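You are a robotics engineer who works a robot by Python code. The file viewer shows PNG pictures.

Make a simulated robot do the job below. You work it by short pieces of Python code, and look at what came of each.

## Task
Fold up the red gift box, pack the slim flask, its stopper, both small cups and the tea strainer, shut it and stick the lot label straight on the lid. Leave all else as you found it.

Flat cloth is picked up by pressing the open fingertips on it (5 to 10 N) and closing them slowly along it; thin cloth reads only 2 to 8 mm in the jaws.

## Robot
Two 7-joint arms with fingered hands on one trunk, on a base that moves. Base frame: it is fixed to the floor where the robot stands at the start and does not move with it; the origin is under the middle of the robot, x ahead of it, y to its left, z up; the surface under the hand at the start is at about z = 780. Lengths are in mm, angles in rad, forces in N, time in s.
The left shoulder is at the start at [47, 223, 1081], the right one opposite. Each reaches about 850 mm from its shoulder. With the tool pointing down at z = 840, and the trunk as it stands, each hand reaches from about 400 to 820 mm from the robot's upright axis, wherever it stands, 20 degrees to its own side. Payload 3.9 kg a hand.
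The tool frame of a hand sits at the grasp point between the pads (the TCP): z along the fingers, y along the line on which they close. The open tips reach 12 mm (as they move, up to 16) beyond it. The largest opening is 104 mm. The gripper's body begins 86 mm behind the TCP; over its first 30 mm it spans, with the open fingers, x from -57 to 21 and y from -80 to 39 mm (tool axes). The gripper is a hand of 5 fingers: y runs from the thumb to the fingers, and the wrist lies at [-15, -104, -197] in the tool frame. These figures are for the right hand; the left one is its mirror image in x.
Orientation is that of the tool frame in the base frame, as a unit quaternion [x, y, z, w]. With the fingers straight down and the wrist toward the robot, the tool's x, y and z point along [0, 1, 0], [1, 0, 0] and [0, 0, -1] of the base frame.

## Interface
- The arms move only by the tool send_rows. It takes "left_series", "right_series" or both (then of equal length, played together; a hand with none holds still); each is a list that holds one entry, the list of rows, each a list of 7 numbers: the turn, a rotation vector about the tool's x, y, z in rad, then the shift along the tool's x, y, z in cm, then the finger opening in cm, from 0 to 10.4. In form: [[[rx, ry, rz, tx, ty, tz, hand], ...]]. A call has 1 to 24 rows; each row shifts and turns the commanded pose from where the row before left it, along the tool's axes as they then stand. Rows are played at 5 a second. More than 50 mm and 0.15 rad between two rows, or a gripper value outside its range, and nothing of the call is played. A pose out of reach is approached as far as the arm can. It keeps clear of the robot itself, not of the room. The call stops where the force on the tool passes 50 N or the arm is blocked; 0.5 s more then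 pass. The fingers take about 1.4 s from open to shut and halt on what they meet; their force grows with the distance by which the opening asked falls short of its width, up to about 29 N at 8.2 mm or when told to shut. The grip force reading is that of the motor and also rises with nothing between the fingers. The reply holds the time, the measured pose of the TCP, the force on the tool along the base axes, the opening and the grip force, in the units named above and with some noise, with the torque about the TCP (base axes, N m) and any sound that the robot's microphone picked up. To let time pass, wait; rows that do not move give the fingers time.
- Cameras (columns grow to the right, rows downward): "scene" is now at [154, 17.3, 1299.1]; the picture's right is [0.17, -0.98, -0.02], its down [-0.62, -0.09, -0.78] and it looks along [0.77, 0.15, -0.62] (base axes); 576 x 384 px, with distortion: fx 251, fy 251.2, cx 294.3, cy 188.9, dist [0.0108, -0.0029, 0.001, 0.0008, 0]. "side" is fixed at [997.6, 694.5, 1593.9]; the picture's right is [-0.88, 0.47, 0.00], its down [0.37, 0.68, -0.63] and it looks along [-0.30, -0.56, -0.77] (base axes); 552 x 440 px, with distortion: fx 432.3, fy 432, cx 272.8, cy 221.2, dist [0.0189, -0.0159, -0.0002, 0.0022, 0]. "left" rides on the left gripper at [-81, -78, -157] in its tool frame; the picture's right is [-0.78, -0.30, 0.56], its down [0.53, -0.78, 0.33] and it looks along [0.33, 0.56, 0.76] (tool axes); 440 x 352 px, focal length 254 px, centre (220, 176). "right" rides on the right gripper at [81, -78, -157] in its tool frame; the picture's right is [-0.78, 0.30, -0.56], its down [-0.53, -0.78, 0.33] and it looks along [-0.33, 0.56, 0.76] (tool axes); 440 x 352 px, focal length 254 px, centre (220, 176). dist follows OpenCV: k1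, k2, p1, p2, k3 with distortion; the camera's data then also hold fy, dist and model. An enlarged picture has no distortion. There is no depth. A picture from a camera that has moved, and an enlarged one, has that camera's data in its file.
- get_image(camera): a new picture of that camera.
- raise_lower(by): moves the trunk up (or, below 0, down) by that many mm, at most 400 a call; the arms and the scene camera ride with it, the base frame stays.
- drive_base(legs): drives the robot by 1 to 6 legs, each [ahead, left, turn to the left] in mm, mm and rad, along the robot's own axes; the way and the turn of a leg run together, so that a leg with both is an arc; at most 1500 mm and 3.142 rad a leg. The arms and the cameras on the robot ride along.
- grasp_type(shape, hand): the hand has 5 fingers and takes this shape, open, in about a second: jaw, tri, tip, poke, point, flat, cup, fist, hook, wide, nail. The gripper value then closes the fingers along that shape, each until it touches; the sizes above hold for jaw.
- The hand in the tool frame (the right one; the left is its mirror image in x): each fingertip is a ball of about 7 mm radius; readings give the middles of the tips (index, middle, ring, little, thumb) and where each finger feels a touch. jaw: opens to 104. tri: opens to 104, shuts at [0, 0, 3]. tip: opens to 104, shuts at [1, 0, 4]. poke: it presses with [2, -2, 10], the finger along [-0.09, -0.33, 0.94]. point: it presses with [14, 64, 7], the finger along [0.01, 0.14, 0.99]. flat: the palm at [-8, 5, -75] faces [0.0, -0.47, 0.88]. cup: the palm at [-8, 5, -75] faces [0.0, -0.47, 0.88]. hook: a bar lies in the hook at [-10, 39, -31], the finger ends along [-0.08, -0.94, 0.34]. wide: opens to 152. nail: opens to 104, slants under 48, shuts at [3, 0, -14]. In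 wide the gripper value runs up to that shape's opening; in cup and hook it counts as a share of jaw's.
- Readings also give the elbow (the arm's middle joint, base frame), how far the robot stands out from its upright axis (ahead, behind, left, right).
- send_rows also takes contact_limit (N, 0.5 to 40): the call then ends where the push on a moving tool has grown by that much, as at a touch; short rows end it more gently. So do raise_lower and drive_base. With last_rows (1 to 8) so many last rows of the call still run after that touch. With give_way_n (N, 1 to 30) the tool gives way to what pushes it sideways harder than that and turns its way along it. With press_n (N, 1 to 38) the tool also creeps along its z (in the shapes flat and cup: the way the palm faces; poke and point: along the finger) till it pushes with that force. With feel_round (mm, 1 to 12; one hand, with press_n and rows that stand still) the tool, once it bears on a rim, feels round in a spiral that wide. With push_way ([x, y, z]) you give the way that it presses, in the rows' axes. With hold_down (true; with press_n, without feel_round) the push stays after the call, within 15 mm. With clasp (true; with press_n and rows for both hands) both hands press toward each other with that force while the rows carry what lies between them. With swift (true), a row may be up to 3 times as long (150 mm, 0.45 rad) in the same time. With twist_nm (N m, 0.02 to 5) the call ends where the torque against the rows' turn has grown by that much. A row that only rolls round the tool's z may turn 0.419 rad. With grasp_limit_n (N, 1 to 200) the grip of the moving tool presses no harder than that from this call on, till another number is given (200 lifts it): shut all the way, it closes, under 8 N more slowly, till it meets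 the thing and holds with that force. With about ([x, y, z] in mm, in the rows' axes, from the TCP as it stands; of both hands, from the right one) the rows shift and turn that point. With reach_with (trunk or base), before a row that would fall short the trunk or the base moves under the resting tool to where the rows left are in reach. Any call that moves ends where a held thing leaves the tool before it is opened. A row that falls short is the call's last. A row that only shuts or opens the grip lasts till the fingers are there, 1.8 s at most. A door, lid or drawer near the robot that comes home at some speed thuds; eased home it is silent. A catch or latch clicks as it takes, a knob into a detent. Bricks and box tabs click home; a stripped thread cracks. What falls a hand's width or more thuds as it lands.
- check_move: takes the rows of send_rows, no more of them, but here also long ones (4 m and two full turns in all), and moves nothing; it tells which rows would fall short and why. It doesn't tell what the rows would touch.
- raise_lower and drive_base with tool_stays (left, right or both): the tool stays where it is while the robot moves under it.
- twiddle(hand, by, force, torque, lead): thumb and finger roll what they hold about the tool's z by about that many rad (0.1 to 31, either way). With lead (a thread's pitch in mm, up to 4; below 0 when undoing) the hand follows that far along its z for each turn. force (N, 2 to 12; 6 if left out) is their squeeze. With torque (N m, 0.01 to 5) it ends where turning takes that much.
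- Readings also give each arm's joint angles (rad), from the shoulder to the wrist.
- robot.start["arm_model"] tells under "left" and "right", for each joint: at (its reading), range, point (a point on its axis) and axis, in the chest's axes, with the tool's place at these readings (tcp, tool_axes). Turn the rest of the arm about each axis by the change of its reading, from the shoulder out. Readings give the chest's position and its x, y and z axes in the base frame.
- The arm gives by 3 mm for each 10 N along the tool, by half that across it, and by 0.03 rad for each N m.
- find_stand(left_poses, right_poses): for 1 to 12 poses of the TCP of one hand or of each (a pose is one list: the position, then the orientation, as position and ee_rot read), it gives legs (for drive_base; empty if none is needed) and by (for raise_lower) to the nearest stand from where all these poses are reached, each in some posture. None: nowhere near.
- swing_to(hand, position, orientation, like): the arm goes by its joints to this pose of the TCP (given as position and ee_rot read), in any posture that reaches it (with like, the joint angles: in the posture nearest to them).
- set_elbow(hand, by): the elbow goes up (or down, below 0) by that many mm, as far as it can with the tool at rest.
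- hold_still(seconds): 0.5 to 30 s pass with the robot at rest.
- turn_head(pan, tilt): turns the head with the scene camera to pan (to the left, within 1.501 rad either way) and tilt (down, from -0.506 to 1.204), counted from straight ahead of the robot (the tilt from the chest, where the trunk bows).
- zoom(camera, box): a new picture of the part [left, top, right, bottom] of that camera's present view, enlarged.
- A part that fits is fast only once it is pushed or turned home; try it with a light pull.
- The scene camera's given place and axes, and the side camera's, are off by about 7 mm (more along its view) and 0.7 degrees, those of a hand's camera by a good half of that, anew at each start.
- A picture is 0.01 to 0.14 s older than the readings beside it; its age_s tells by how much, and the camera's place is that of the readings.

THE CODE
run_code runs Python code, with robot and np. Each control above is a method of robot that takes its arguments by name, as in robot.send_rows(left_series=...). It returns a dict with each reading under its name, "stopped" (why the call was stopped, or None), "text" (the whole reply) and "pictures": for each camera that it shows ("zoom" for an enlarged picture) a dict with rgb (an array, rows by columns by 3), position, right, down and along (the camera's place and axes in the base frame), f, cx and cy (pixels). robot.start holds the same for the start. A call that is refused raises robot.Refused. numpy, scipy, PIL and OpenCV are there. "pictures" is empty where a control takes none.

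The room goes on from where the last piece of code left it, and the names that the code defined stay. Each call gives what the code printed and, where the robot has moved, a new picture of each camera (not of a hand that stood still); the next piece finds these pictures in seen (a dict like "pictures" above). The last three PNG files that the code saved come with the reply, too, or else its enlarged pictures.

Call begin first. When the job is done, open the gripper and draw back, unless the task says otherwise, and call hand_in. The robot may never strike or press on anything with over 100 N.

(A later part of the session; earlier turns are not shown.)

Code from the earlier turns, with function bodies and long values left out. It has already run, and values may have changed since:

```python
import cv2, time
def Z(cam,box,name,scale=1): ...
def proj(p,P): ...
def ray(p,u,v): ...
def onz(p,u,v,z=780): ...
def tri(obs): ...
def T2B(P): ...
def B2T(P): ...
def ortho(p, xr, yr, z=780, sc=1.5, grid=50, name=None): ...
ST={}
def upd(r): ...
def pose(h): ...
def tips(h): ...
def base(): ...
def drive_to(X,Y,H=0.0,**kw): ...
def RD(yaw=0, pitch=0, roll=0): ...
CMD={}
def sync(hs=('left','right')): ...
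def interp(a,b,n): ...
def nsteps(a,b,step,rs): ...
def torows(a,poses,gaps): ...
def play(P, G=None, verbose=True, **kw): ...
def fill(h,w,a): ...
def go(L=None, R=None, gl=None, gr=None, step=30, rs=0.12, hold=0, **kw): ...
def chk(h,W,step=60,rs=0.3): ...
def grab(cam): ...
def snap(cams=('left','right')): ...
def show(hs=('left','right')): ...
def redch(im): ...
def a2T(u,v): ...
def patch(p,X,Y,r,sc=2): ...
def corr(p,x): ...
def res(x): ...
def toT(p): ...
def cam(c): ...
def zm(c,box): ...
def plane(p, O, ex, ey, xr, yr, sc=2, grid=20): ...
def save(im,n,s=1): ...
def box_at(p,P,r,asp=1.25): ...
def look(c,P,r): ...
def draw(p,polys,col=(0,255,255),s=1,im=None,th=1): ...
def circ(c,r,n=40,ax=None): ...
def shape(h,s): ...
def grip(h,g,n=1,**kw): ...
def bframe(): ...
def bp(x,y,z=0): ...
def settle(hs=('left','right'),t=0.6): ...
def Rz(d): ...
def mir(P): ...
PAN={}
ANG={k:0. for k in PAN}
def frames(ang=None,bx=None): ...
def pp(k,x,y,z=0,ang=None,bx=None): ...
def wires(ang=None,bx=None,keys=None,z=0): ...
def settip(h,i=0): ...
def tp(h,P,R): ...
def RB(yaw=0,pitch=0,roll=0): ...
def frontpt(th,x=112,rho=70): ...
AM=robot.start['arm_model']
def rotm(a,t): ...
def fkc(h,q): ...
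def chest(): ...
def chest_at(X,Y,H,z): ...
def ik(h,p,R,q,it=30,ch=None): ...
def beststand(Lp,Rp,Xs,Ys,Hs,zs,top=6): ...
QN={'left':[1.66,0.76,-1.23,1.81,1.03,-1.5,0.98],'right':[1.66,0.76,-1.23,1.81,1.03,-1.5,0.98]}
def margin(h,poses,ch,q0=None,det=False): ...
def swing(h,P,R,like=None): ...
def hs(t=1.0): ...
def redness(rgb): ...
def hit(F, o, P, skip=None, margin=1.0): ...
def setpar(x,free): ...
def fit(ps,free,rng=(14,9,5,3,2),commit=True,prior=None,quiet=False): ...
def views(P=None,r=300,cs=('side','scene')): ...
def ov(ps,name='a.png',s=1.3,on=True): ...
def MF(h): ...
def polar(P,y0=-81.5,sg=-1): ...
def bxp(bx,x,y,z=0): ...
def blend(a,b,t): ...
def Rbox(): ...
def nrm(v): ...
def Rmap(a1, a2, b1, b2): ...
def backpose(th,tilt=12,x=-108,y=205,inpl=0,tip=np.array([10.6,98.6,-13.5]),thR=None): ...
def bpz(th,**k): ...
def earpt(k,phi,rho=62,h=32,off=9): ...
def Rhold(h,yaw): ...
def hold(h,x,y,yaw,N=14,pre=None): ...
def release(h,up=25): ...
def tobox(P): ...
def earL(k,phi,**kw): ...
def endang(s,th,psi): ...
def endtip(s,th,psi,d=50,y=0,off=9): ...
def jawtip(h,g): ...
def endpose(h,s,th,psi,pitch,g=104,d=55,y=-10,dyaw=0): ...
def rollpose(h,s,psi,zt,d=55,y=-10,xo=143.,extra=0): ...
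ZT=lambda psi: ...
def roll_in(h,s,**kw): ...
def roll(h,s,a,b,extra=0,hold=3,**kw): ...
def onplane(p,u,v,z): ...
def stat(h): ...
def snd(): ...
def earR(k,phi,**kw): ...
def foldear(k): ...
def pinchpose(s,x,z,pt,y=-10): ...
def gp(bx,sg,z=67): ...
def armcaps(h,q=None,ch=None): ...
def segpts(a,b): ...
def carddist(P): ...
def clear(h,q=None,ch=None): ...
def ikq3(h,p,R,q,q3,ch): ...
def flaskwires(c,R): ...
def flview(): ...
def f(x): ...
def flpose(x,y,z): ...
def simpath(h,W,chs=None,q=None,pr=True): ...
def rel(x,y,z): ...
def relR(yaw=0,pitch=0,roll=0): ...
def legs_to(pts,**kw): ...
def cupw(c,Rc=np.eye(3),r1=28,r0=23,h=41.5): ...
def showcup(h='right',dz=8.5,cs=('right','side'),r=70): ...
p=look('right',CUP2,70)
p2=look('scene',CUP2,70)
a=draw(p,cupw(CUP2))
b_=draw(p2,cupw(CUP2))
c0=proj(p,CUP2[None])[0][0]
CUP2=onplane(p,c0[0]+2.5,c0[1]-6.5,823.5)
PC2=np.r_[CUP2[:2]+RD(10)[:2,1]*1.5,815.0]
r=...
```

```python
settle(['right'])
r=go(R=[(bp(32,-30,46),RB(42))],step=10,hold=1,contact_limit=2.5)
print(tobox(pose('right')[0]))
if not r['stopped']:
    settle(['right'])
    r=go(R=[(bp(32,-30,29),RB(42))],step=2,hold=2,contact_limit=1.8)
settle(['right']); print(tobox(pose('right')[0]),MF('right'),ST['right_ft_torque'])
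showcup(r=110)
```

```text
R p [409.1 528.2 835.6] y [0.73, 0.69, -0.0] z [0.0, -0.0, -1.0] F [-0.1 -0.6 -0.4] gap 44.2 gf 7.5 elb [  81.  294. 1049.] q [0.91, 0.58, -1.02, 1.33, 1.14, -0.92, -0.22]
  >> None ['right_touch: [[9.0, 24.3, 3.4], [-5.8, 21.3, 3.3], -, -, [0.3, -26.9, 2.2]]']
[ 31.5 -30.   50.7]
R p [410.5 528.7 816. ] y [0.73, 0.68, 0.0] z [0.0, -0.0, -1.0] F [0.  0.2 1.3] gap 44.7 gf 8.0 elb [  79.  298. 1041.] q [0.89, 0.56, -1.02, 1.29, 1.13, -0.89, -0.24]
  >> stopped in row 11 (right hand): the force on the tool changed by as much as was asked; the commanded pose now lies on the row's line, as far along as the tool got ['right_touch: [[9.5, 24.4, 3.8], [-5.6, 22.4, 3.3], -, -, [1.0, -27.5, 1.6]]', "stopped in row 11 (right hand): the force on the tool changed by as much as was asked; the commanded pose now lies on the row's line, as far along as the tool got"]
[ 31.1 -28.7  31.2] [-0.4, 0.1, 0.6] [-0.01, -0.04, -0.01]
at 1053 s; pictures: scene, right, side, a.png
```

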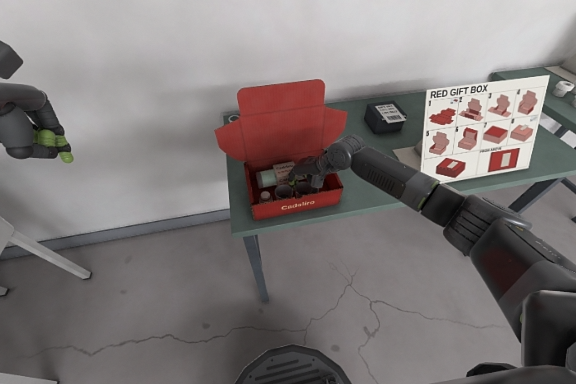

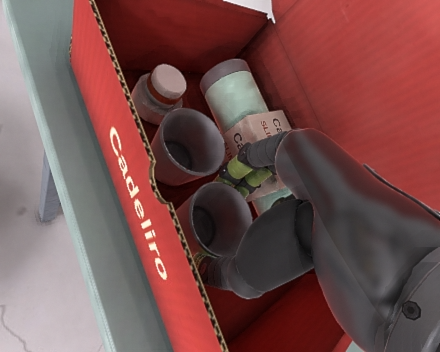

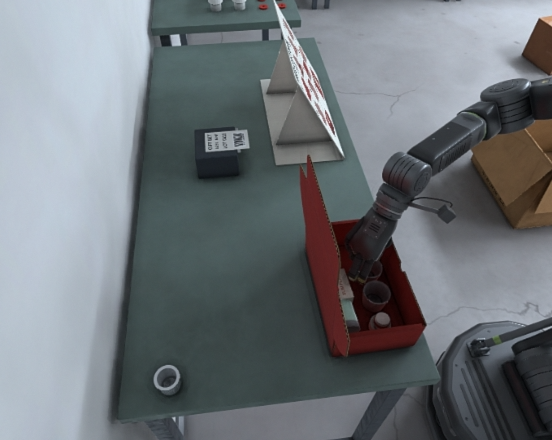

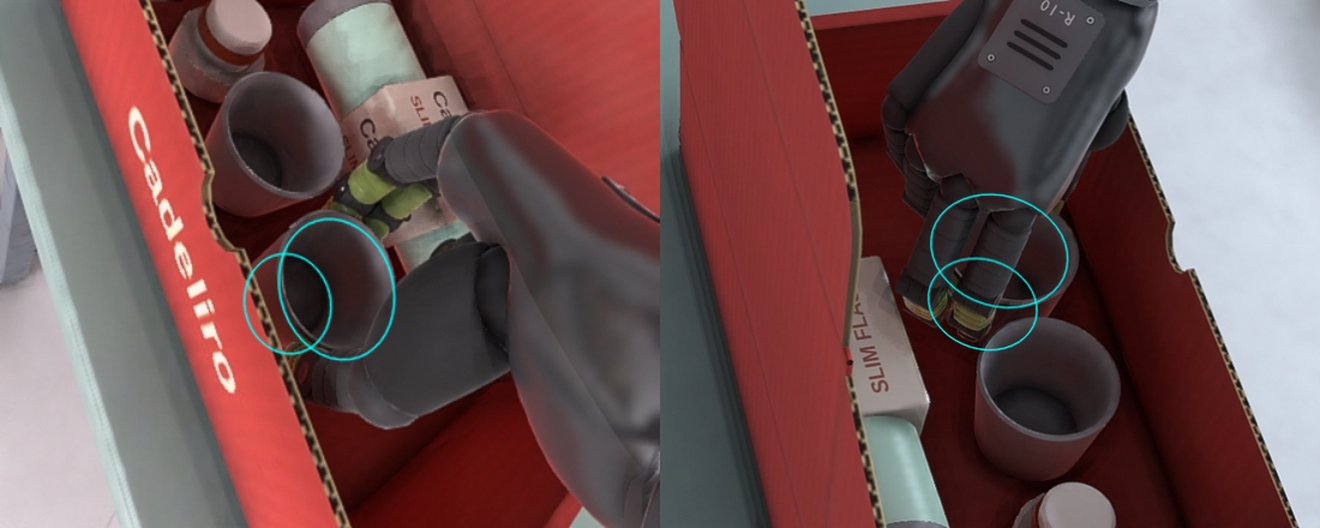

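```python
r=grip('right',55,n=3)
p0=CMD['right'][0].copy()
r=go(R=[(p0+[0,0,30],RB(42))],step=5,contact_limit=3)
if not r['stopped']:
    r=go(R=[(p0+[0,0,130],RB(42))],step=20)
    r=go(R=[(bp(60,-100,320),RB(20))],step=30)
views(bp(0,0,50),170)
```

```text
R p [410.4 528.6 815.8] y [0.73, 0.68, 0.0] z [0.0, -0.0, -1.0] F [-0.3 -0.1  0.5] gap 55.2 gf 0.0 elb [  77.  300. 1040.] q [0.88, 0.56, -1.02, 1.29, 1.13, -0.89, -0.24]
  >> None ['left_mean force: [0.15, -0.01, 0.05]', 'right_mean force: [0.18, 0.08, 0.42]']
R p [408.3 529.3 845.7] y [0.73, 0.69, -0.0] z [0.0, -0.0, -1.0] F [-0.1 -0.3  0.1] gap 55.3 gf 0.2 elb [  83.  295. 1050.] q [0.92, 0.59, -1.01, 1.35, 1.13, -0.95, -0.21]
R p [409.2 527.6 944.5] y [0.73, 0.69, -0.0] z [0.0, -0.0, -1.0] F [ 0.2 -0.5  1.3] gap 55.3 gf 0.0 elb [  95.  280. 1088.] q [1.05, 0.63, -0.95, 1.48, 1.18, -1.15, -0.12]
R p [ 335.7  497.4 1107.6] y [0.93, 0.36, 0.0] z [0.0, 0.0, -1.0] F [ 0.5 -0.5 -0.4] gap 55.3 gf 0.0 elb [  88.  236. 1154.] q [1.26, 0.79, -0.85, 1.91, 1.14, -1.55, 0.54]
at 1060 s; pictures: scene, right, side, 1126_zoom.png, 1128_zoom.png
```

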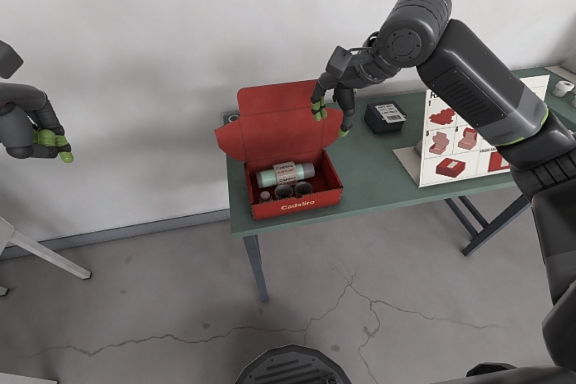

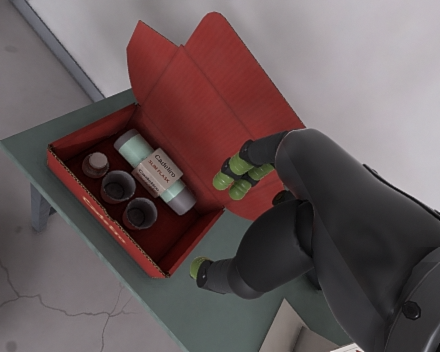

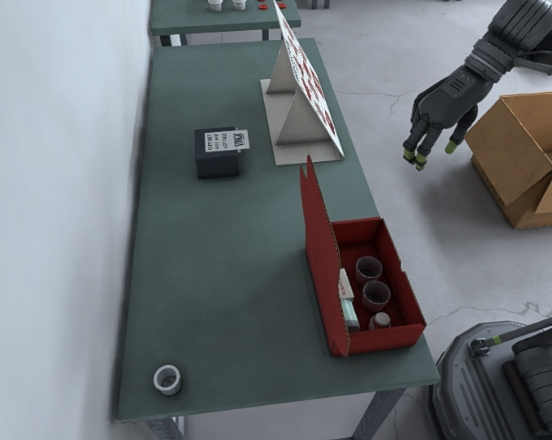

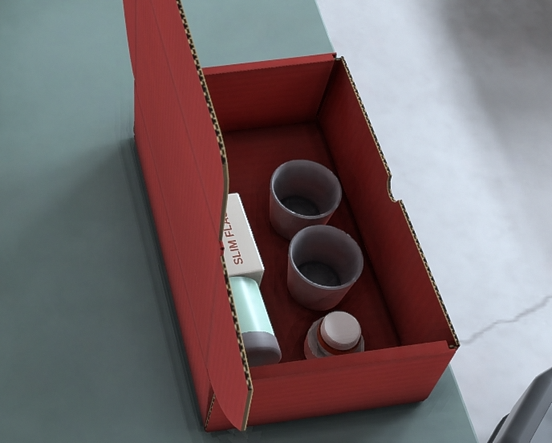

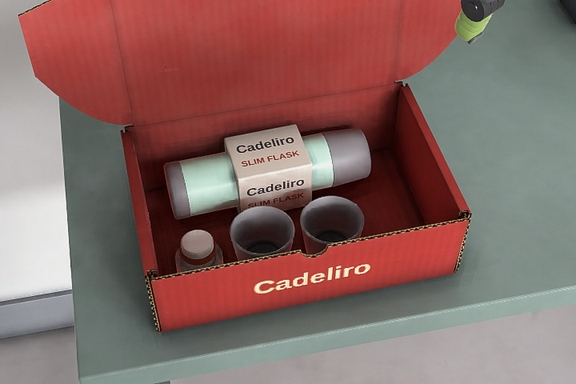

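```python
r=go(R=[(rel(400,-260,1165),relR())],step=30)
upd(robot.turn_head(pan=0.75,tilt=0.75))
pl=cam('scene')
print(ANG); print({k:v for k,v in PAN.items() if k in('lid','tuck','dustL','dustR','back','front')})
```

```text
R p [ 237.3  420.6 1163.8] y [1.0, -0.01, -0.0] z [-0.0, 0.01, -1.0] F [-0.9  0.2 -0.4] gap 55.3 gf 0.1 elb [  20.  178. 1196.] q [1.36, 1.07, -0.74, 2.22, 1.28, -1.81, 0.94]
{'floor': 0.0, 'front': np.float64(85.54187512409236), 'back': np.float64(85.93696621685513), 'lid': np.float64(0.96059785037879), 'tuck': 0.0, 'endL': np.float64(90.33076538855875), 'stripL': 90, 'inL': 90, 'efL': 90, 'ebL': 90, 'dustL': 0.0, 'endR': 90, 'stripR': 90, 'inR': 90, 'efR': 90, 'ebR': 90, 'dustR': 0.0}
{'front': ('floor', (0, -81.5), (-1, 0), [(-131, -81.5), (-131, -162.5), (-11, -162.5), (-8, -155), (0, -152), (8, -155), (11, -162.5), (131, -162.5), (131, -81.5)]), 'back': ('floor', (0, 81.5), (1, 0), [(-131, 81.5), (-131, 163), (131, 163), (131, 81.5)]), 'lid': ('back', (0, 163), (1, 0), [(-123, 163), (-123, 322), (123, 322), (123, 163)]), 'tuck': ('lid', (0, 322), (1, 0), [(-118, 322), (-118, 378), (-112, 391), (-98, 397), (98, 397), (112, 391), (118, 378), (118, 322)]), 'dustL': ('lid', (-123, 0), (0, 1), [(-123, 165), (-135, 167), (-146, 172), (-159, 182), (-171, 195), (-183, 211), (-195, 232), (-195, 290), (-123, 316)]), 'dustR': ('lid', (123, 0), (0, -1), [(123, 165), (135, 167), (146, 172), (159, 182), (171, 195), (183, 211), (195, 232), (195, 290), (123, 316)])}
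at 1063 s; pictures: scene, right, side
```

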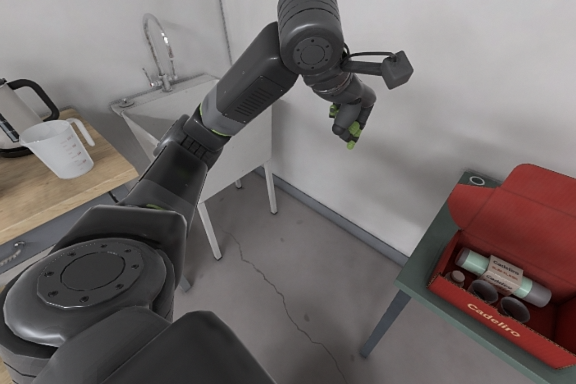

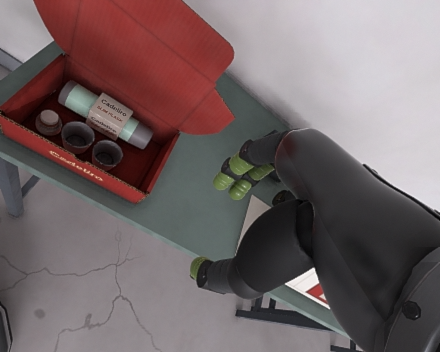

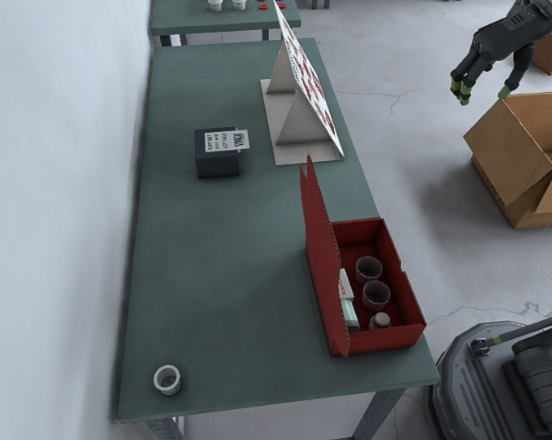

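```python
for uv,z in [((218,258),0),((274,212),0),((186,289),0),((364,355),0),((138,175),900),((0,243),900),((238,186),0)]: print(uv,onplane(pl,*uv,z).round())
from matplotlib_free import * if False else None
```

```text
Traceback (most recent call last):
  File "code142", line 3
    from matplotlib_free import * if False else None
                                  ^^
SyntaxError: invalid syntax
at 1063 s; pictures: none, as the robot has not moved
```

```python
for uv,z in [((218,258),0),((274,212),0),((186,289),0),((364,355),0),((138,175),900),((0,243),900),((238,186),0)]: print(uv,onplane(pl,*uv,z).round())
from scipy.spatial import cKDTree
def panpts(k,ds=8):
    poly=np.array(PAN[k][3],np.float32); lo=poly.min(0); hi=poly.max(0); out=[]
    for x in np.arange(lo[0],hi[0]+.1,ds):
        for y in np.arange(lo[1],hi[1]+.1,ds):
            if cv2.pointPolygonTest(poly,(float(x),float(y)),False)>=0: out.append((x,y,0))
    for a,b in zip(poly,np.roll(poly,-1,0)):
        n=int(np.linalg.norm(b-a)/4)+1
        for t in np.linspace(0,1,n,endpoint=False): out.append((*(a+t*(b-a)),0))
    return np.array(out,float)
PPT={k:panpts(k) for k in PAN}
def boxtree(ang=None,keys=('lid','tuck','dustL','dustR','back','front','endL','endR')):
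    F=frames(ang,None); return cKDTree(np.vstack([PPT[k]@F[k][0].T+F[k][1] for k in keys]))
BT=boxtree()
def bclear(h,q=None,ch=None,T=None): return {k:round((T or BT).query(segpts(a,b))[0].min()-r) for k,(a,b,r) in armcaps(h,q,ch).items()}
res=[]
for X in (50,100,150,200):
  for Y in (700,800,900,1000):
    if np.hypot(X-355,Y-725)<320: continue
    for H in (-45,-30,-15,0):
      for z in (1214,1120,1040):
        ch=chest_at(X,Y,np.radians(H),z)
        for yaw in (0,-25,-50):
            P=np.array([829,713,812.]);R=RD(yaw); S=ch[0]+ch[1]@[38,223,0]; d=np.linalg.norm(P+R@[15,-104,-197]-S)
            if d>600: continue
            q,err,pts=ik('left',P,R,QN['left'],it=50,ch=ch); rg=AM['left']['rg']; mj=np.minimum(q-rg[:,0],rg[:,1]-q).min()
            res.append((round(d),X,Y,H,z,yaw,round(err),round(mj,2),min(bclear('left',q,ch).values())))
res.sort(); 
for r_ in res[:40]: print(r_)
```

```text
(218, 258) [ 205. 1679.    0.]
(274, 212) [ 712. 1684.    0.]
(186, 289) [ -38. 1652.    0.]
(364, 355) [363. 717.   0.]
(138, 175) [  28. 1533.  900.]
(0, 243) [-314. 1534.  900.]
(238, 186) [ 713. 2108.    0.]
(515, 150, 1000, -45, 1040, -25, 0, np.float64(0.7), 135)
(520, 150, 1000, -45, 1040, -50, 0, np.float64(0.92), 164)
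(533, 150, 1000, -45, 1040, 0, 0, np.float64(0.53), 119)
(542, 50, 900, -45, 1040, -25, 0, np.float64(0.87), 136)
(549, 50, 900, -45, 1040, 0, 0, np.float64(0.64), 110)
(553, 100, 1000, -45, 1040, -25, 0, np.float64(0.79), 135)
(555, 150, 1000, -45, 1120, -25, 0, np.float64(0.9), 135)
(559, 50, 900, -45, 1040, -50, 0, np.float64(1.0), 164)
(560, 150, 1000, -45, 1120, -50, 0, np.float64(1.05), 164)
(561, 100, 1000, -45, 1040, -50, 0, np.float64(0.97), 164)
(568, 100, 1000, -45, 1040, 0, 0, np.float64(0.59), 119)
(573, 150, 1000, -45, 1120, 0, 0, np.float64(0.66), 119)
(574, 150, 1000, -30, 1040, -25, 0, np.float64(0.64), 135)
(578, 150, 1000, -30, 1040, -50, 0, np.float64(0.7), 164)
(581, 50, 900, -45, 1120, -25, 0, np.float64(0.9), 128)
(588, 50, 900, -45, 1120, 0, 0, np.float64(0.84), 97)
(593, 100, 1000, -45, 1120, -25, 0, np.float64(0.79), 136)
(593, 150, 1000, -30, 1040, 0, 0, np.float64(0.5), 119)
(594, 50, 1000, -45, 1040, -25, 0, np.float64(0.79), 134)
(597, 50, 900, -45, 1120, -50, 0, np.float64(0.76), 153)
(597, 50, 900, -30, 1040, -25, 0, np.float64(0.76), 119)
at 1063 s; pictures: none, as the robot has not moved
```

```python
shape('left','tri')
legs_to([(40,900,-45)])
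upd(robot.turn_head(pan=0.45,tilt=0.8)); show(); print(bclear('left'),bclear('right'))
r=go(L=[(np.array([720,780,1140]),RD(-35))],gl=70,step=30); print(bclear('left'))
upd(robot.raise_lower(by=-165)); settle(); show(); print(chest()[0],bclear('left'),bclear('right'))
W=[(np.array([800,730,930]),RD(-25)),(np.array([829,713,880]),RD(-25)),(np.array([829,713,812]),RD(-25))]
r=chk('left',W)
```

```text
base [ 49.5 898.7  -0.8] None
L p [ 520.3  780.4 1161.3] y [0.7, -0.71, 0.01] z [0.0, -0.01, -1.0] F [0.1 0.4 0. ] gap 103.6 gf 0.0 elb [ 537. 1078. 1155.] q [1.2, 0.9, -0.54, 2.16, 1.13, -1.95, 0.86]
R p [ 138.7  435.5 1163.2] y [0.71, -0.71, 0.0] z [0.01, 0.0, -1.0] F [-0.  -0.2 -0.9] gap 55.3 gf 0.0 elb [-186.  417. 1196.] q [1.36, 1.07, -0.74, 2.22, 1.28, -1.81, 0.94]
{'upper': 297, 'fore': 282, 'wrist': 277, 'hand': 147, 'cam': 255} {'upper': 516, 'fore': 504, 'wrist': 490, 'hand': 394, 'cam': 431}
L p [ 722.7  775.8 1139.1] y [0.82, -0.58, 0.0] z [0.01, -0.0, -1.0] F [-0.4  0.4  0.7] gap 68.7 gf 0.1 elb [ 539. 1082. 1170.] q [1.29, 0.93, -0.72, 1.51, 0.97, -1.6, 0.49]
{'upper': 309, 'fore': 268, 'wrist': 243, 'hand': 215, 'cam': 206}
L p [720.9 778.2 975.6] y [0.82, -0.57, 0.0] z [0.0, -0.0, -1.0] F [-0.2 -0.2 -0.7] gap 68.7 gf 0.1 elb [ 561. 1055.  960.] q [1.26, 0.91, -0.38, 1.7, 0.89, -1.81, 0.47]
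R p [137.1 434.7 998.9] y [0.71, -0.71, 0.0] z [0.0, 0.0, -1.0] F [ 0.5 -0.2 -0.2] gap 55.3 gf 0.0 elb [-149.  384. 1006.] q [1.42, 1.04, -0.49, 2.35, 1.37, -1.98, 1.0]
  >> None ['left_mean force: [-0.18, 0.3, -0.15]', 'right_mean force: [0.12, -0.35, -0.25]']
[  62.   884.6 1049.4] {'upper': 228, 'fore': 167, 'wrist': 144, 'hand': 163, 'cam': 94} {'upper': 395, 'fore': 400, 'wrist': 384, 'hand': 271, 'cam': 337}
left every row is in reach
left fingertips at the last pose, as now bent (base frame): [[1055.0, 327.0, 807.0], [1068.0, 340.0, 807.0], [1045.0, 386.0, 867.0], [1053.0, 395.0, 874.0], [1003.0, 394.0, 809.0]]
at 1076 s; pictures: scene, right, left, side
```

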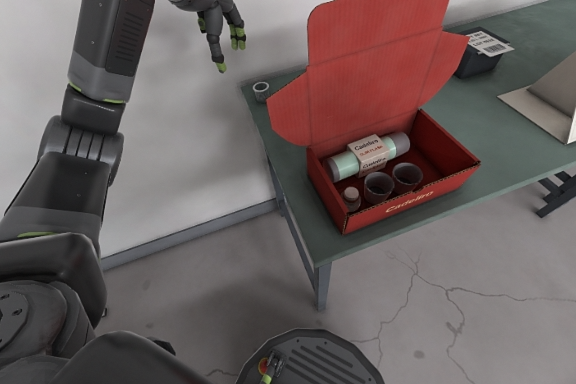

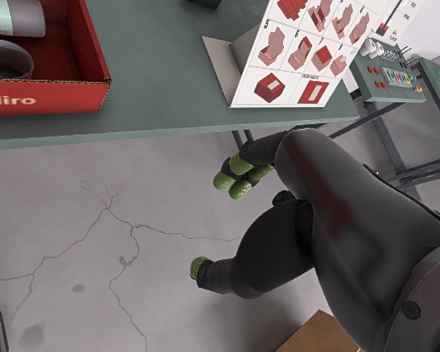

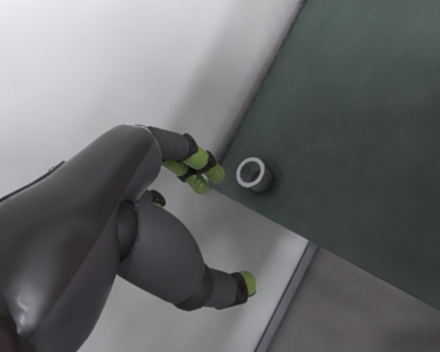

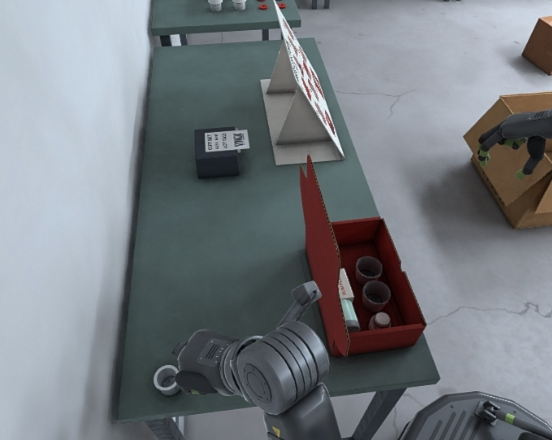

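```python
r=go(L=[(np.array([790,735,925]),RD(-35)),(np.array([826,714,875]),RD(-35))],gl=66,step=20,hold=2); print(bclear('left'))
settle(['left'])
STR=np.array([829,713,822.])
p=look('left',STR,60); p2=look('scene',STR,60)
a=draw(p,cupw(STR,r1=23,r0=19.5,h=40)); b_=draw(p2,cupw(STR,r1=23,r0=19.5,h=40))
save(np.hstack([cv2.resize(a,(480,384)),b_]),'a.png',1.2)
```

```text
L p [824.9 714.7 875.2] y [0.82, -0.57, 0.0] z [0.0, 0.0, -1.0] F [ 0.7  0.3 -0.2] gap 64.9 gf 0.1 elb [561. 993. 946.] q [1.29, 0.72, -0.5, 1.17, 0.72, -1.42, 0.24]
  >> None ['left_mean force: [0.08, -0.24, 0.31]', 'right_mean force: [0.27, -0.11, 0.13]']
{'upper': 174, 'fore': 134, 'wrist': 157, 'hand': 188, 'cam': 156}
at 1079 s; pictures: scene, left, side, a.png
```

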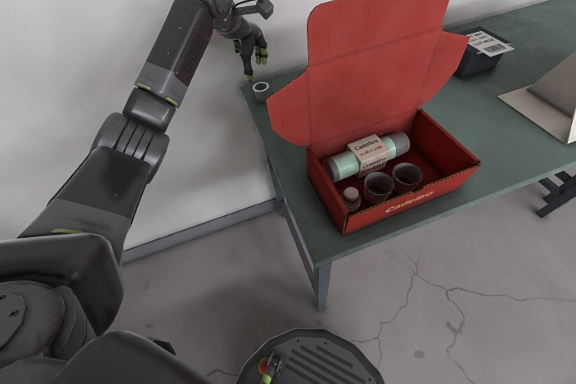

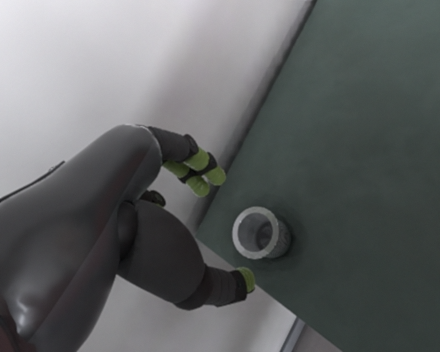

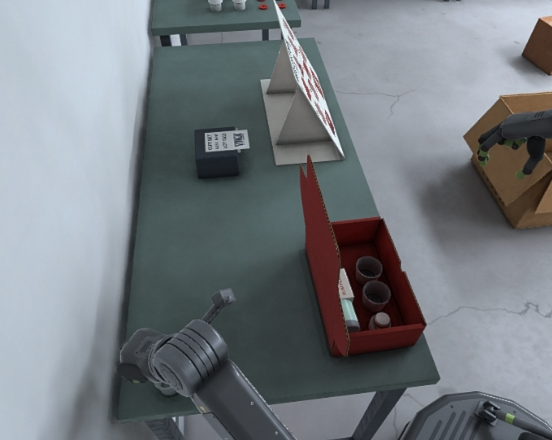

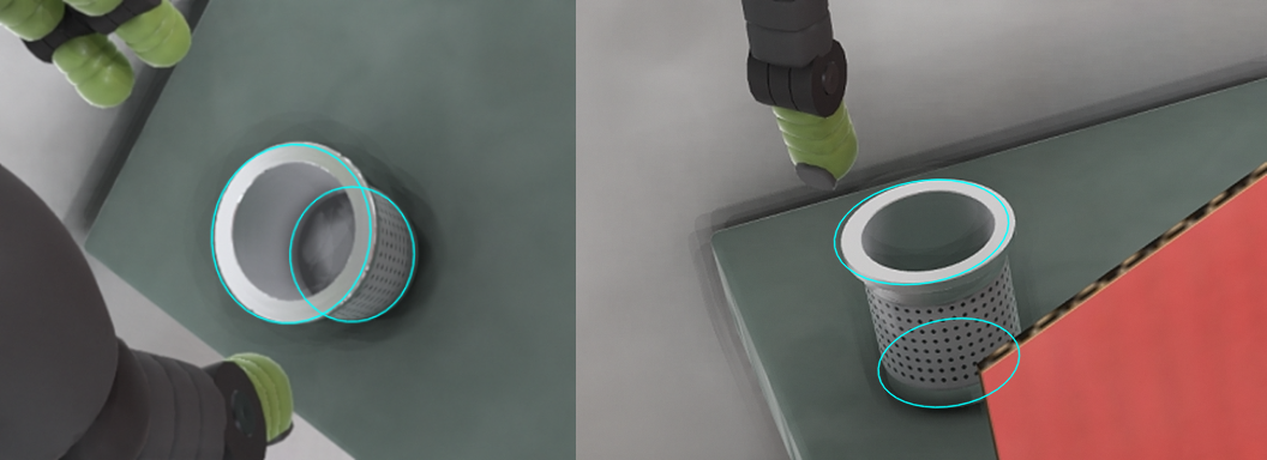

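```python
PS=np.array([829,712,812.])+RD(-35)[:,1]*1.5
r=go(L=[(PS+[0,0,32],RD(-35))],step=15,hold=2); settle(['left'])
r=go(L=[(PS,RD(-35))],step=10,hold=1,contact_limit=3)
if not r['stopped']:
    r=grip('left',0,n=3,grasp_limit_n=8)
    print(ST['left_fingertips'])
    r=go(L=[(PS+[0,0,30],RD(-35))],step=8,hold=3)
def showstr(cs=('left','scene'),r=70):
    P,R=pose('left'); c=P+R@[0,-2,-10]; ims=[]
    for k in cs:
        p=look(k,P,r); a=draw(p,cupw(c,r1=23,r0=19.5,h=40)); ims.append(cv2.resize(a,(550,440)))
    save(np.hstack(ims),'a.png',1.2)
showstr()
```

```text
L p [830.2 711.8 843.7] y [0.82, -0.57, -0.0] z [-0.0, 0.0, -1.0] F [ 0.9  0.1 -0.4] gap 64.9 gf 0.0 elb [554. 991. 932.] q [1.24, 0.7, -0.5, 1.13, 0.7, -1.35, 0.24]
  >> None ['left_mean force: [-0.01, -0.19, -0.07]', 'right_mean force: [-0.15, -0.01, 0.09]']
L p [832.4 711.  810.7] y [0.82, -0.57, -0.0] z [0.0, 0.01, -1.0] F [ 0.2  0.7 -1.3] gap 64.9 gf 0.0 elb [554. 991. 920.] q [1.19, 0.69, -0.5, 1.12, 0.7, -1.29, 0.24]
L p [831.7 710.  810.5] y [0.82, -0.57, -0.0] z [0.0, 0.0, -1.0] F [-0.3 -0.2  1. ] gap 31.6 gf 7.8 elb [554. 991. 920.] q [1.19, 0.69, -0.5, 1.12, 0.7, -1.29, 0.24]
  >> None ['left_mean force: [-0.05, -0.05, 0.14]', 'left_touch: [[-5.6, 18.5, 2.3], [5.6, 16.9, 4.2], -, -, [-1.6, -20.5, 0.3]]', 'right_mean force: [0.04, -0.07, 0.01]']
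[[-8.5, 21.6, 3.4], [8.7, 21.5, 3.7], [24.7, -7.5, -63.0], [37.0, -8.4, -68.2], [-0.4, -24.9, 3.3]]
L p [832.  711.2 842.7] y [0.82, -0.57, -0.0] z [0.0, 0.0, -1.0] F [0.8 0.3 0.3] gap 31.2 gf 8.1 elb [556. 989. 935.] q [1.24, 0.7, -0.5, 1.13, 0.7, -1.35, 0.23]
  >> None ['left_mean force: [-0.06, 0.04, 0.36]', 'left_touch: [[-6.7, 18.2, 1.9], [6.4, 17.4, 4.1], -, -, [-1.5, -19.8, -0.2]]', 'right_mean force: [-0.48, -0.13, 0.07]']
at 1087 s; pictures: scene, left, side, a.png
```

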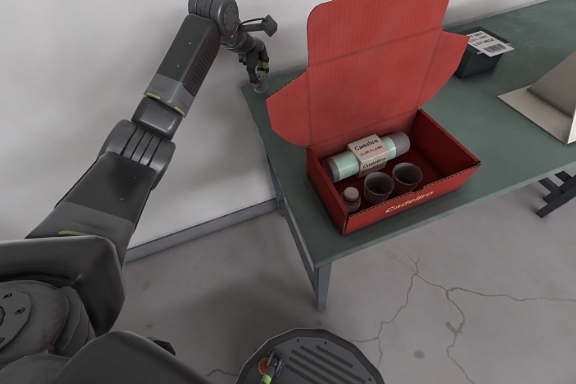

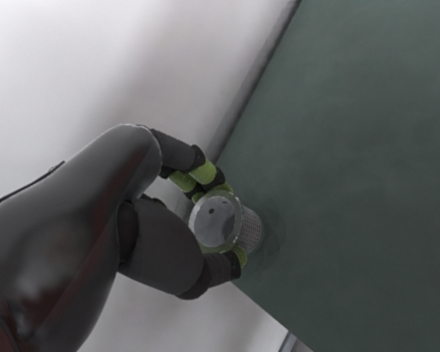

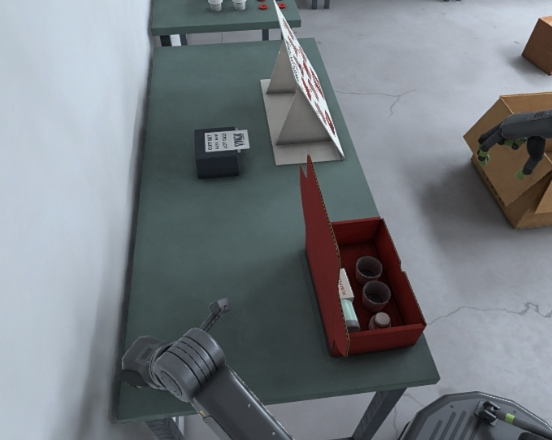

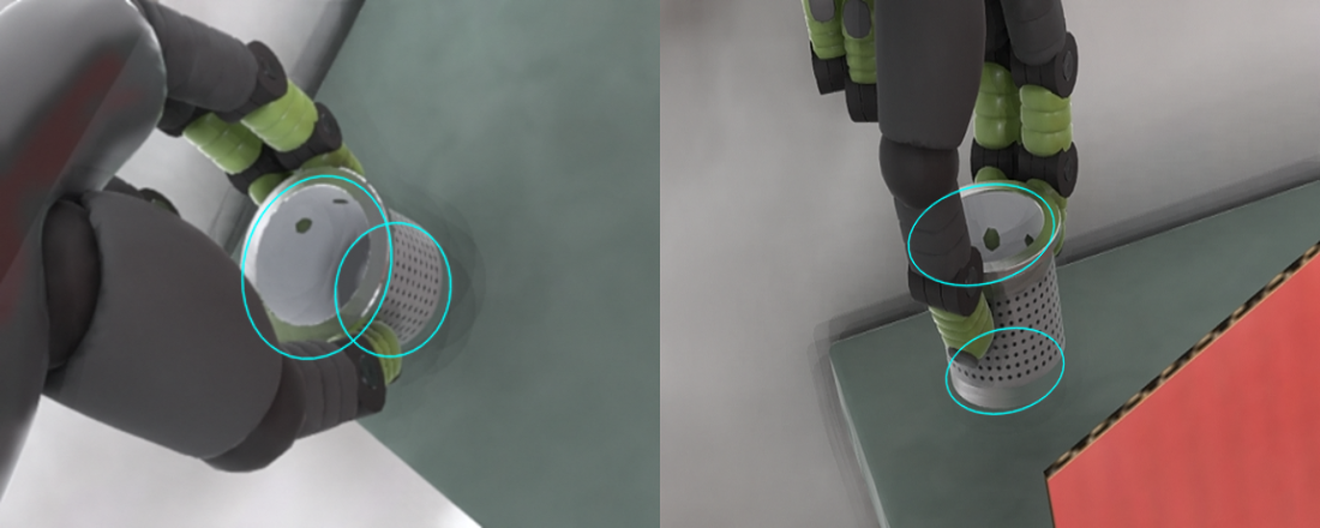

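```python
r=go(L=[(np.array([790,735,925]),RD(-35)),(np.array([730,780,1005]),RD(-40))],step=20); print(bclear('left'))
upd(robot.raise_lower(by=165)); settle(); show(); print(chest()[0],bclear('left'),bclear('right'))
r=go(L=[(rel(425,290,1175),relR())],step=30,hold=2); print(bclear('left'))
if ST['left_finger_gap']>22:
    legs_to([(-150,720,0),(-160,420,0)])
    upd(robot.turn_head(pan=0.15,tilt=0.85)); show()
    W=[(bp(40,-90,330),RB(0)),(bp(88,-30,200),RB(0))]
    r=chk('left',W+[(bp(88,-30,30),RB(0))])
```

```text
L p [ 731.   778.5 1005.9] y [0.77, -0.64, -0.0] z [-0.0, 0.0, -1.0] F [-0.8 -0.1  0.5] gap 31.2 gf 8.0 elb [ 571. 1038.  980.] q [1.37, 0.88, -0.39, 1.6, 0.92, -1.84, 0.33]
  >> None ['left_touch: [[-7.7, 18.0, 2.5], [7.0, 17.3, 4.2], -, -, [-1.0, -20.0, 0.2]]']
{'upper': 217, 'fore': 183, 'wrist': 168, 'hand': 181, 'cam': 118}
L p [ 732.   779.1 1169.3] y [0.77, -0.64, -0.0] z [-0.0, 0.0, -1.0] F [-0.  -0.2  0. ] gap 32.3 gf 7.9 elb [ 537. 1030. 1151.] q [1.24, 0.74, -0.36, 1.41, 0.77, -1.79, 0.22]
R p [ 138.9  434.4 1163.1] y [0.7, -0.71, 0.0] z [0.01, 0.0, -1.0] F [-0.7 -0.5 -0.3] gap 55.3 gf 0.0 elb [-166.  415. 1165.] q [1.23, 0.98, -0.56, 2.22, 1.23, -1.92, 0.9]
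  >> None ['left_mean force: [-0.27, 0.14, -0.46]', 'left_touch: [[-6.9, 16.9, 3.7], [7.2, 16.2, 4.2], -, -, [-0.8, -19.6, 0.5]]', 'right_mean force: [-0.21, 0.03, -0.17]']
[  29.5  917.2 1217.7] {'upper': 253, 'fore': 263, 'wrist': 281, 'hand': 241, 'cam': 243} {'upper': 514, 'fore': 503, 'wrist': 489, 'hand': 393, 'cam': 431}
L p [ 553.8  798.6 1175.1] y [0.7, -0.71, -0.0] z [-0.0, 0.0, -1.0] F [ 0.2 -0.  -0.2] gap 31.6 gf 7.8 elb [ 533. 1120. 1184.] q [1.3, 1.05, -0.65, 2.08, 1.23, -1.82, 0.79]
  >> None ['left_mean force: [-0.57, 0.28, -0.45]', 'left_touch: [[-6.8, 16.2, 2.7], [7.5, 15.9, 3.7], -, -, [-0.7, -20.1, 0.4]]', 'right_mean force: [0.32, -0.06, -0.03]']
{'upper': 343, 'fore': 303, 'wrist': 289, 'hand': 170, 'cam': 260}
base [-151.   724.8   -0. ] None
base [-160.6  416.2    0. ] None
L p [ 266.2  706.4 1174.8] y [1.0, 0.01, -0.0] z [-0.0, -0.0, -1.0] F [-0.5 -0.5  0.1] gap 32.1 gf 7.7 elb [  25.  915. 1185.] q [1.3, 1.04, -0.65, 2.08, 1.23, -1.82, 0.79]
R p [ 235.1  156.  1164.3] y [1.0, 0.01, 0.0] z [0.0, 0.01, -1.0] F [ 0.7 -0.4 -0.4] gap 55.3 gf 0.0 elb [  38.  -74. 1169.] q [1.22, 0.98, -0.56, 2.22, 1.22, -1.92, 0.91]
  >> None ['left_touch: [[-6.9, 17.5, 3.0], [7.6, 15.8, 3.7], -, -, [-2.0, -20.0, 0.0]]']
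left every row is in reach
left fingertips at the last pose, as now bent (base frame): [[572.0, 276.0, 812.0], [577.0, 293.0, 811.0], [559.0, 317.0, 880.0], [561.0, 329.0, 885.0], [531.0, 300.0, 812.0]]
at 1103 s; pictures: scene, right, left, side
```

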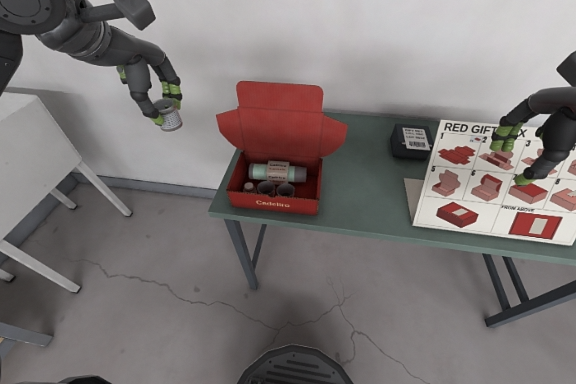

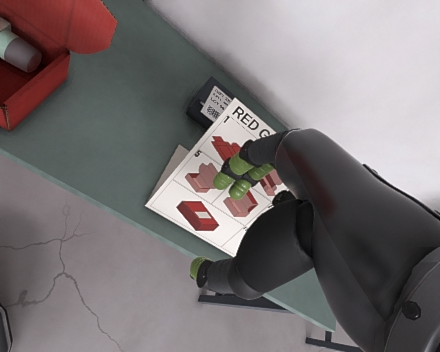

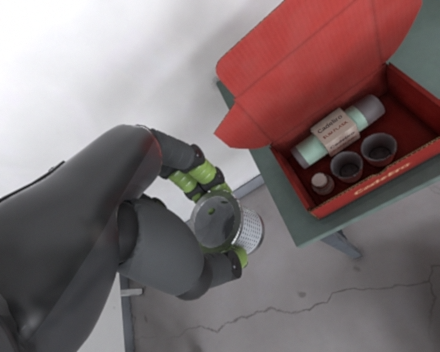

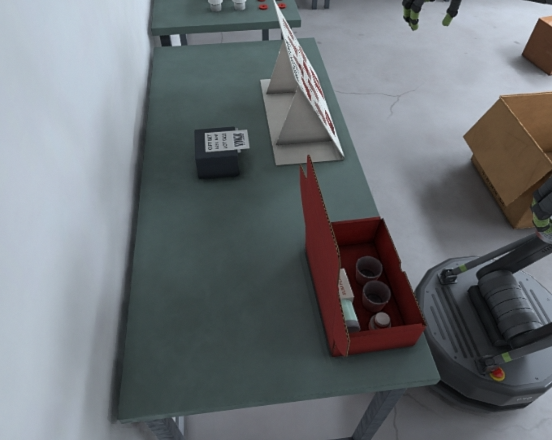

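```python
r=go(L=W,step=30,hold=2)
settle(['left'])
r=go(L=[(bp(89,-29,120),RB(0))],step=20,hold=2)
print(tobox(pose('left')[0]))
P,R=pose('left'); c=P+R@[0,-2,-10]; ims=[]
for k in ('left','side','scene'):
    p=look(k,P+[0,0,-30],110); a=draw(p,cupw(c,r1=23,r0=19.5,h=40)); a=draw(p,[circ(bp(89,-31,0),23),circ(bp(31,-31,41.5),28)],im=a,col=(255,255,0)); ims.append(cv2.resize(a,(550,440)))
save(np.hstack(ims),'a.png',1)
```

```text
L p [411.3 472.9 985.1] y [1.0, 0.02, -0.0] z [-0.0, 0.0, -1.0] F [ 1.   0.2 -0.4] gap 32.1 gf 7.5 elb [ 146.  737. 1115.] q [1.22, 0.36, -1.16, 1.55, 0.65, -1.51, 1.04]
  >> None ['left_mean force: [0.22, 0.01, -0.33]', 'left_touch: [[-7.6, 16.9, 3.2], [6.7, 17.5, 3.7], -, -, [-1.4, -20.0, 1.8]]', 'right_mean force: [-0.11, -0.11, -0.14]']
L p [410.1 471.8 906.3] y [1.0, 0.02, 0.01] z [0.01, -0.0, -1.0] F [ 0.1 -0.2  0.6] gap 32.1 gf 7.8 elb [ 132.  736. 1078.] q [1.09, 0.35, -1.21, 1.5, 0.53, -1.36, 1.07]
  >> None ['left_mean force: [-0.08, -0.14, 0.08]', 'left_touch: [[-7.0, 16.8, 3.3], [7.0, 16.5, 4.4], -, -, [-1.3, -19.9, 1.2]]', 'right_mean force: [0.14, 0.15, -0.27]']
[ 87.9 -30.2 121.4]
at 1109 s; pictures: scene, left, side, a.png
```

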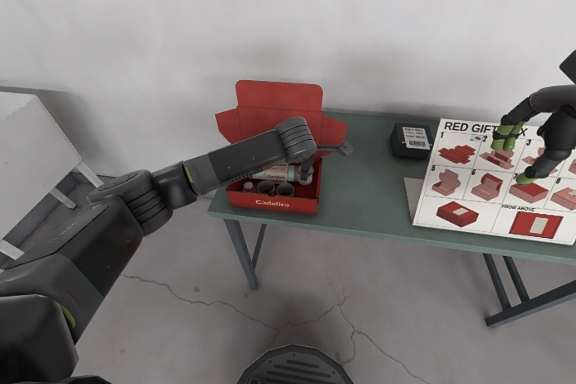

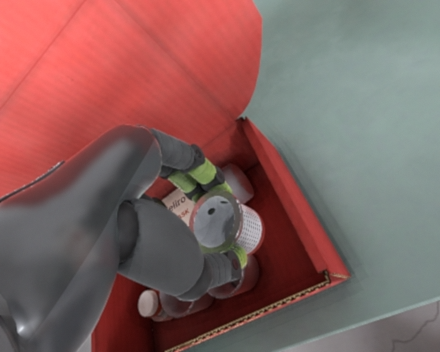

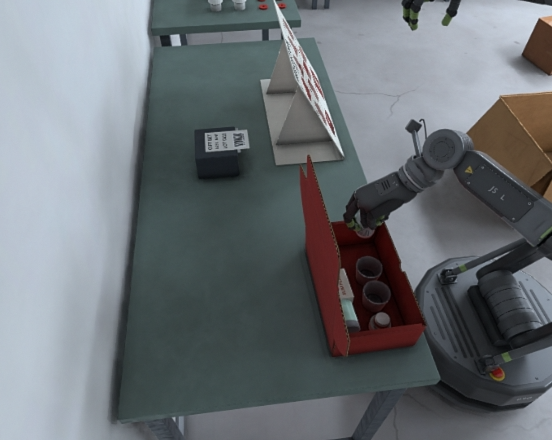

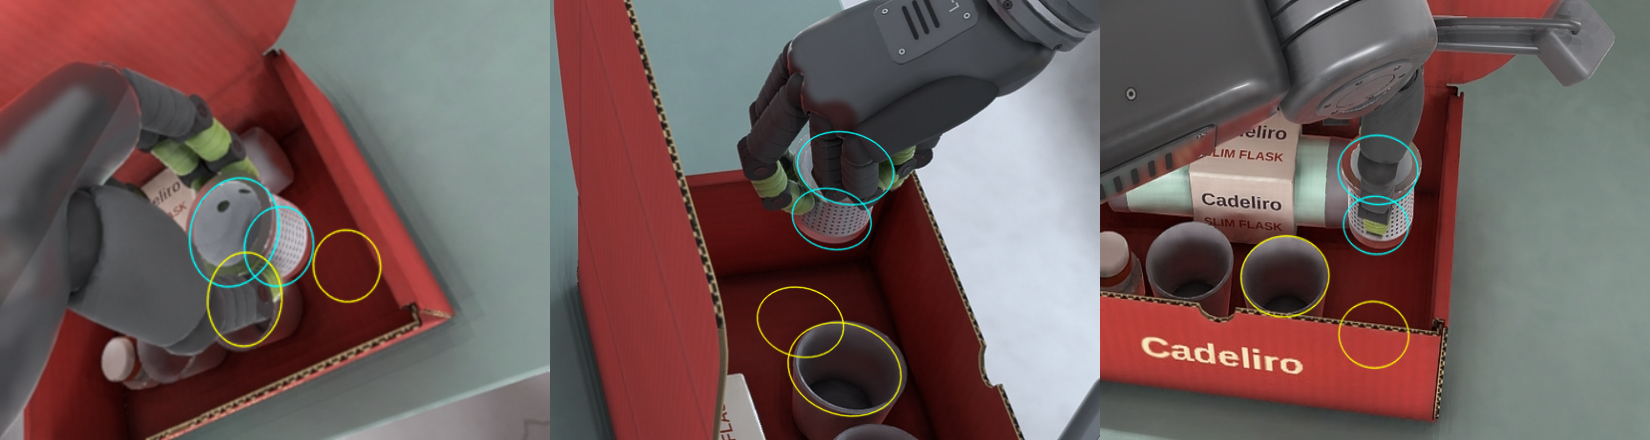

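```python
settle(['left'])
r=go(L=[(bp(87.5,-28,46),RB(0))],step=10,hold=1,contact_limit=2.5)
print(tobox(pose('left')[0]))
if not r['stopped']:
    settle(['left'])
    r=go(L=[(bp(87.5,-28,26),RB(0))],step=2,hold=2,contact_limit=1.8)
settle(['left']); print(tobox(pose('left')[0]),MF('left'),ST['left_ft_torque'])
showstr(cs=('left','side'),r=110)
```

```text
L p [413.3 471.7 828.7] y [1.0, 0.02, -0.0] z [-0.0, 0.0, -1.0] F [-0.2 -0.7 -0.9] gap 32.1 gf 8.6 elb [ 120.  723. 1046.] q [0.99, 0.31, -1.26, 1.34, 0.44, -1.2, 1.09]
  >> None ['left_touch: [[-7.1, 17.3, 3.9], [7.2, 16.8, 3.8], -, -, [-0.7, -19.8, 0.6]]']
[ 88.1 -27.   43.8]
L p [411.  472.1 813.1] y [1.0, 0.02, -0.0] z [-0.0, 0.0, -1.0] F [-1.  -0.8  0.8] gap 32.6 gf 7.9 elb [ 113.  719. 1038.] q [0.96, 0.3, -1.26, 1.32, 0.42, -1.17, 1.1]
  >> stopped in row 11 (left hand): the force on the tool changed by as much as was asked; the commanded pose now lies on the row's line, as far along as the tool got ['left_touch: [[-5.8, 17.5, 3.4], [7.9, 16.4, 2.8], -, -, [-0.9, -20.5, 0.4]]', "stopped in row 11 (left hand): the force on the tool changed by as much as was asked; the commanded pose now lies on the row's line, as far along as the tool got"]
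[ 87.5 -29.3  28.2] [0.0, -0.1, 0.6] [0.02, -0.04, -0.02]
at 1117 s; pictures: scene, left, side, a.png
```

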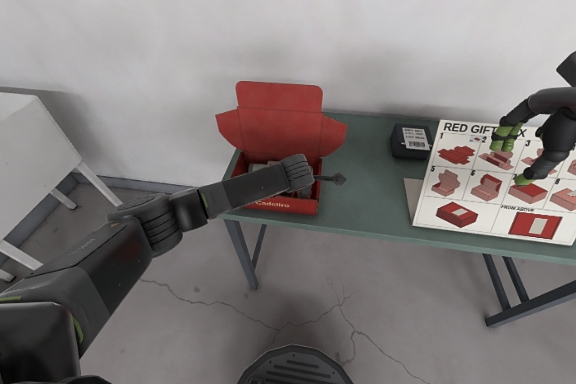

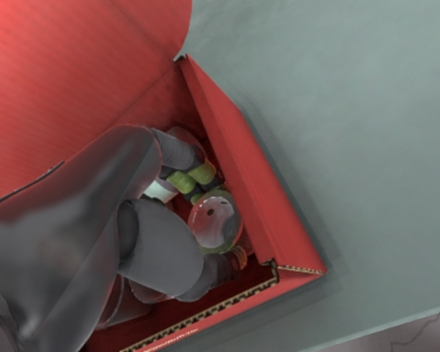

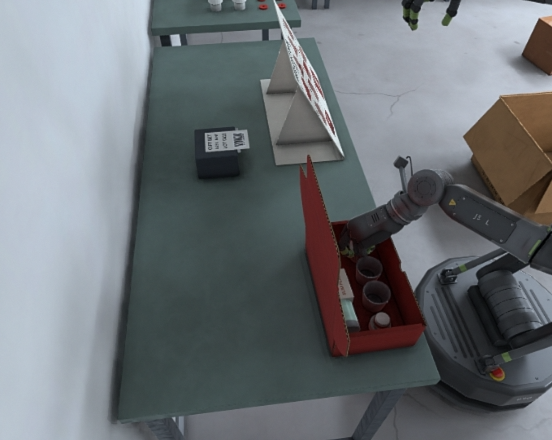

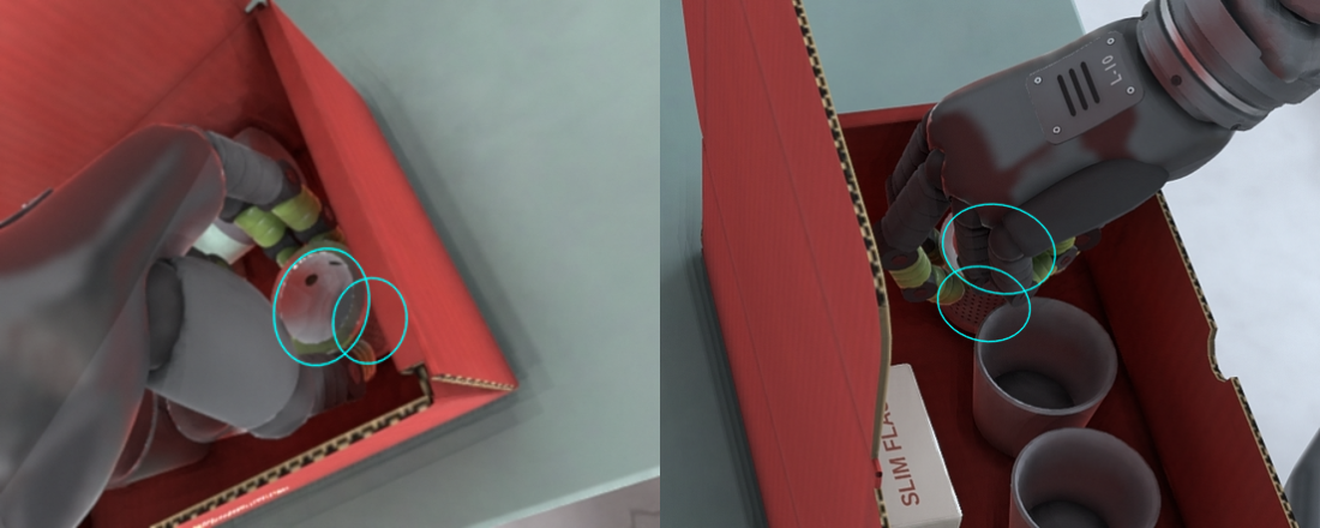

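```python
r=grip('left',53,n=3)
p0=CMD['left'][0].copy()
r=go(L=[(p0+[0,0,35],RB(0))],step=5,contact_limit=3)
if not r['stopped']:
    r=go(L=[(p0+[0,0,130],RB(0))],step=20)
    r=go(L=[(bp(-60,-120,320),RB(0))],step=30)
views(bp(0,0,50),170)
```

```text
L p [410.9 472.2 813. ] y [1.0, 0.02, -0.0] z [-0.0, 0.0, -1.0] F [ 0.7  0.3 -1. ] gap 52.2 gf 0.1 elb [ 113.  719. 1038.] q [0.96, 0.3, -1.26, 1.32, 0.42, -1.17, 1.09]
  >> None ['left_mean force: [-0.12, -0.01, 0.07]', 'right_mean force: [-0.13, 0.0, 0.17]']
L p [411.6 470.5 848.4] y [1.0, 0.02, -0.0] z [-0.0, 0.0, -1.0] F [-0.7  0.4 -0.2] gap 52.4 gf 0.2 elb [ 120.  724. 1052.] q [1.0, 0.32, -1.23, 1.39, 0.45, -1.25, 1.08]
L p [411.5 472.4 944.1] y [1.0, 0.02, -0.0] z [-0.0, 0.0, -1.0] F [-1.1  0.5  0. ] gap 52.4 gf 0.1 elb [ 140.  734. 1089.] q [1.13, 0.35, -1.16, 1.52, 0.57, -1.44, 1.04]
L p [ 318.3  619.1 1105.5] y [1.0, 0.02, 0.0] z [0.0, 0.0, -1.0] F [-0.2 -0.1  0. ] gap 52.4 gf 0.1 elb [  82.  863. 1162.] q [1.27, 0.81, -0.89, 2.02, 0.97, -1.74, 0.96]
at 1125 s; pictures: scene, left, side, 1195_zoom.png, 1197_zoom.png
```

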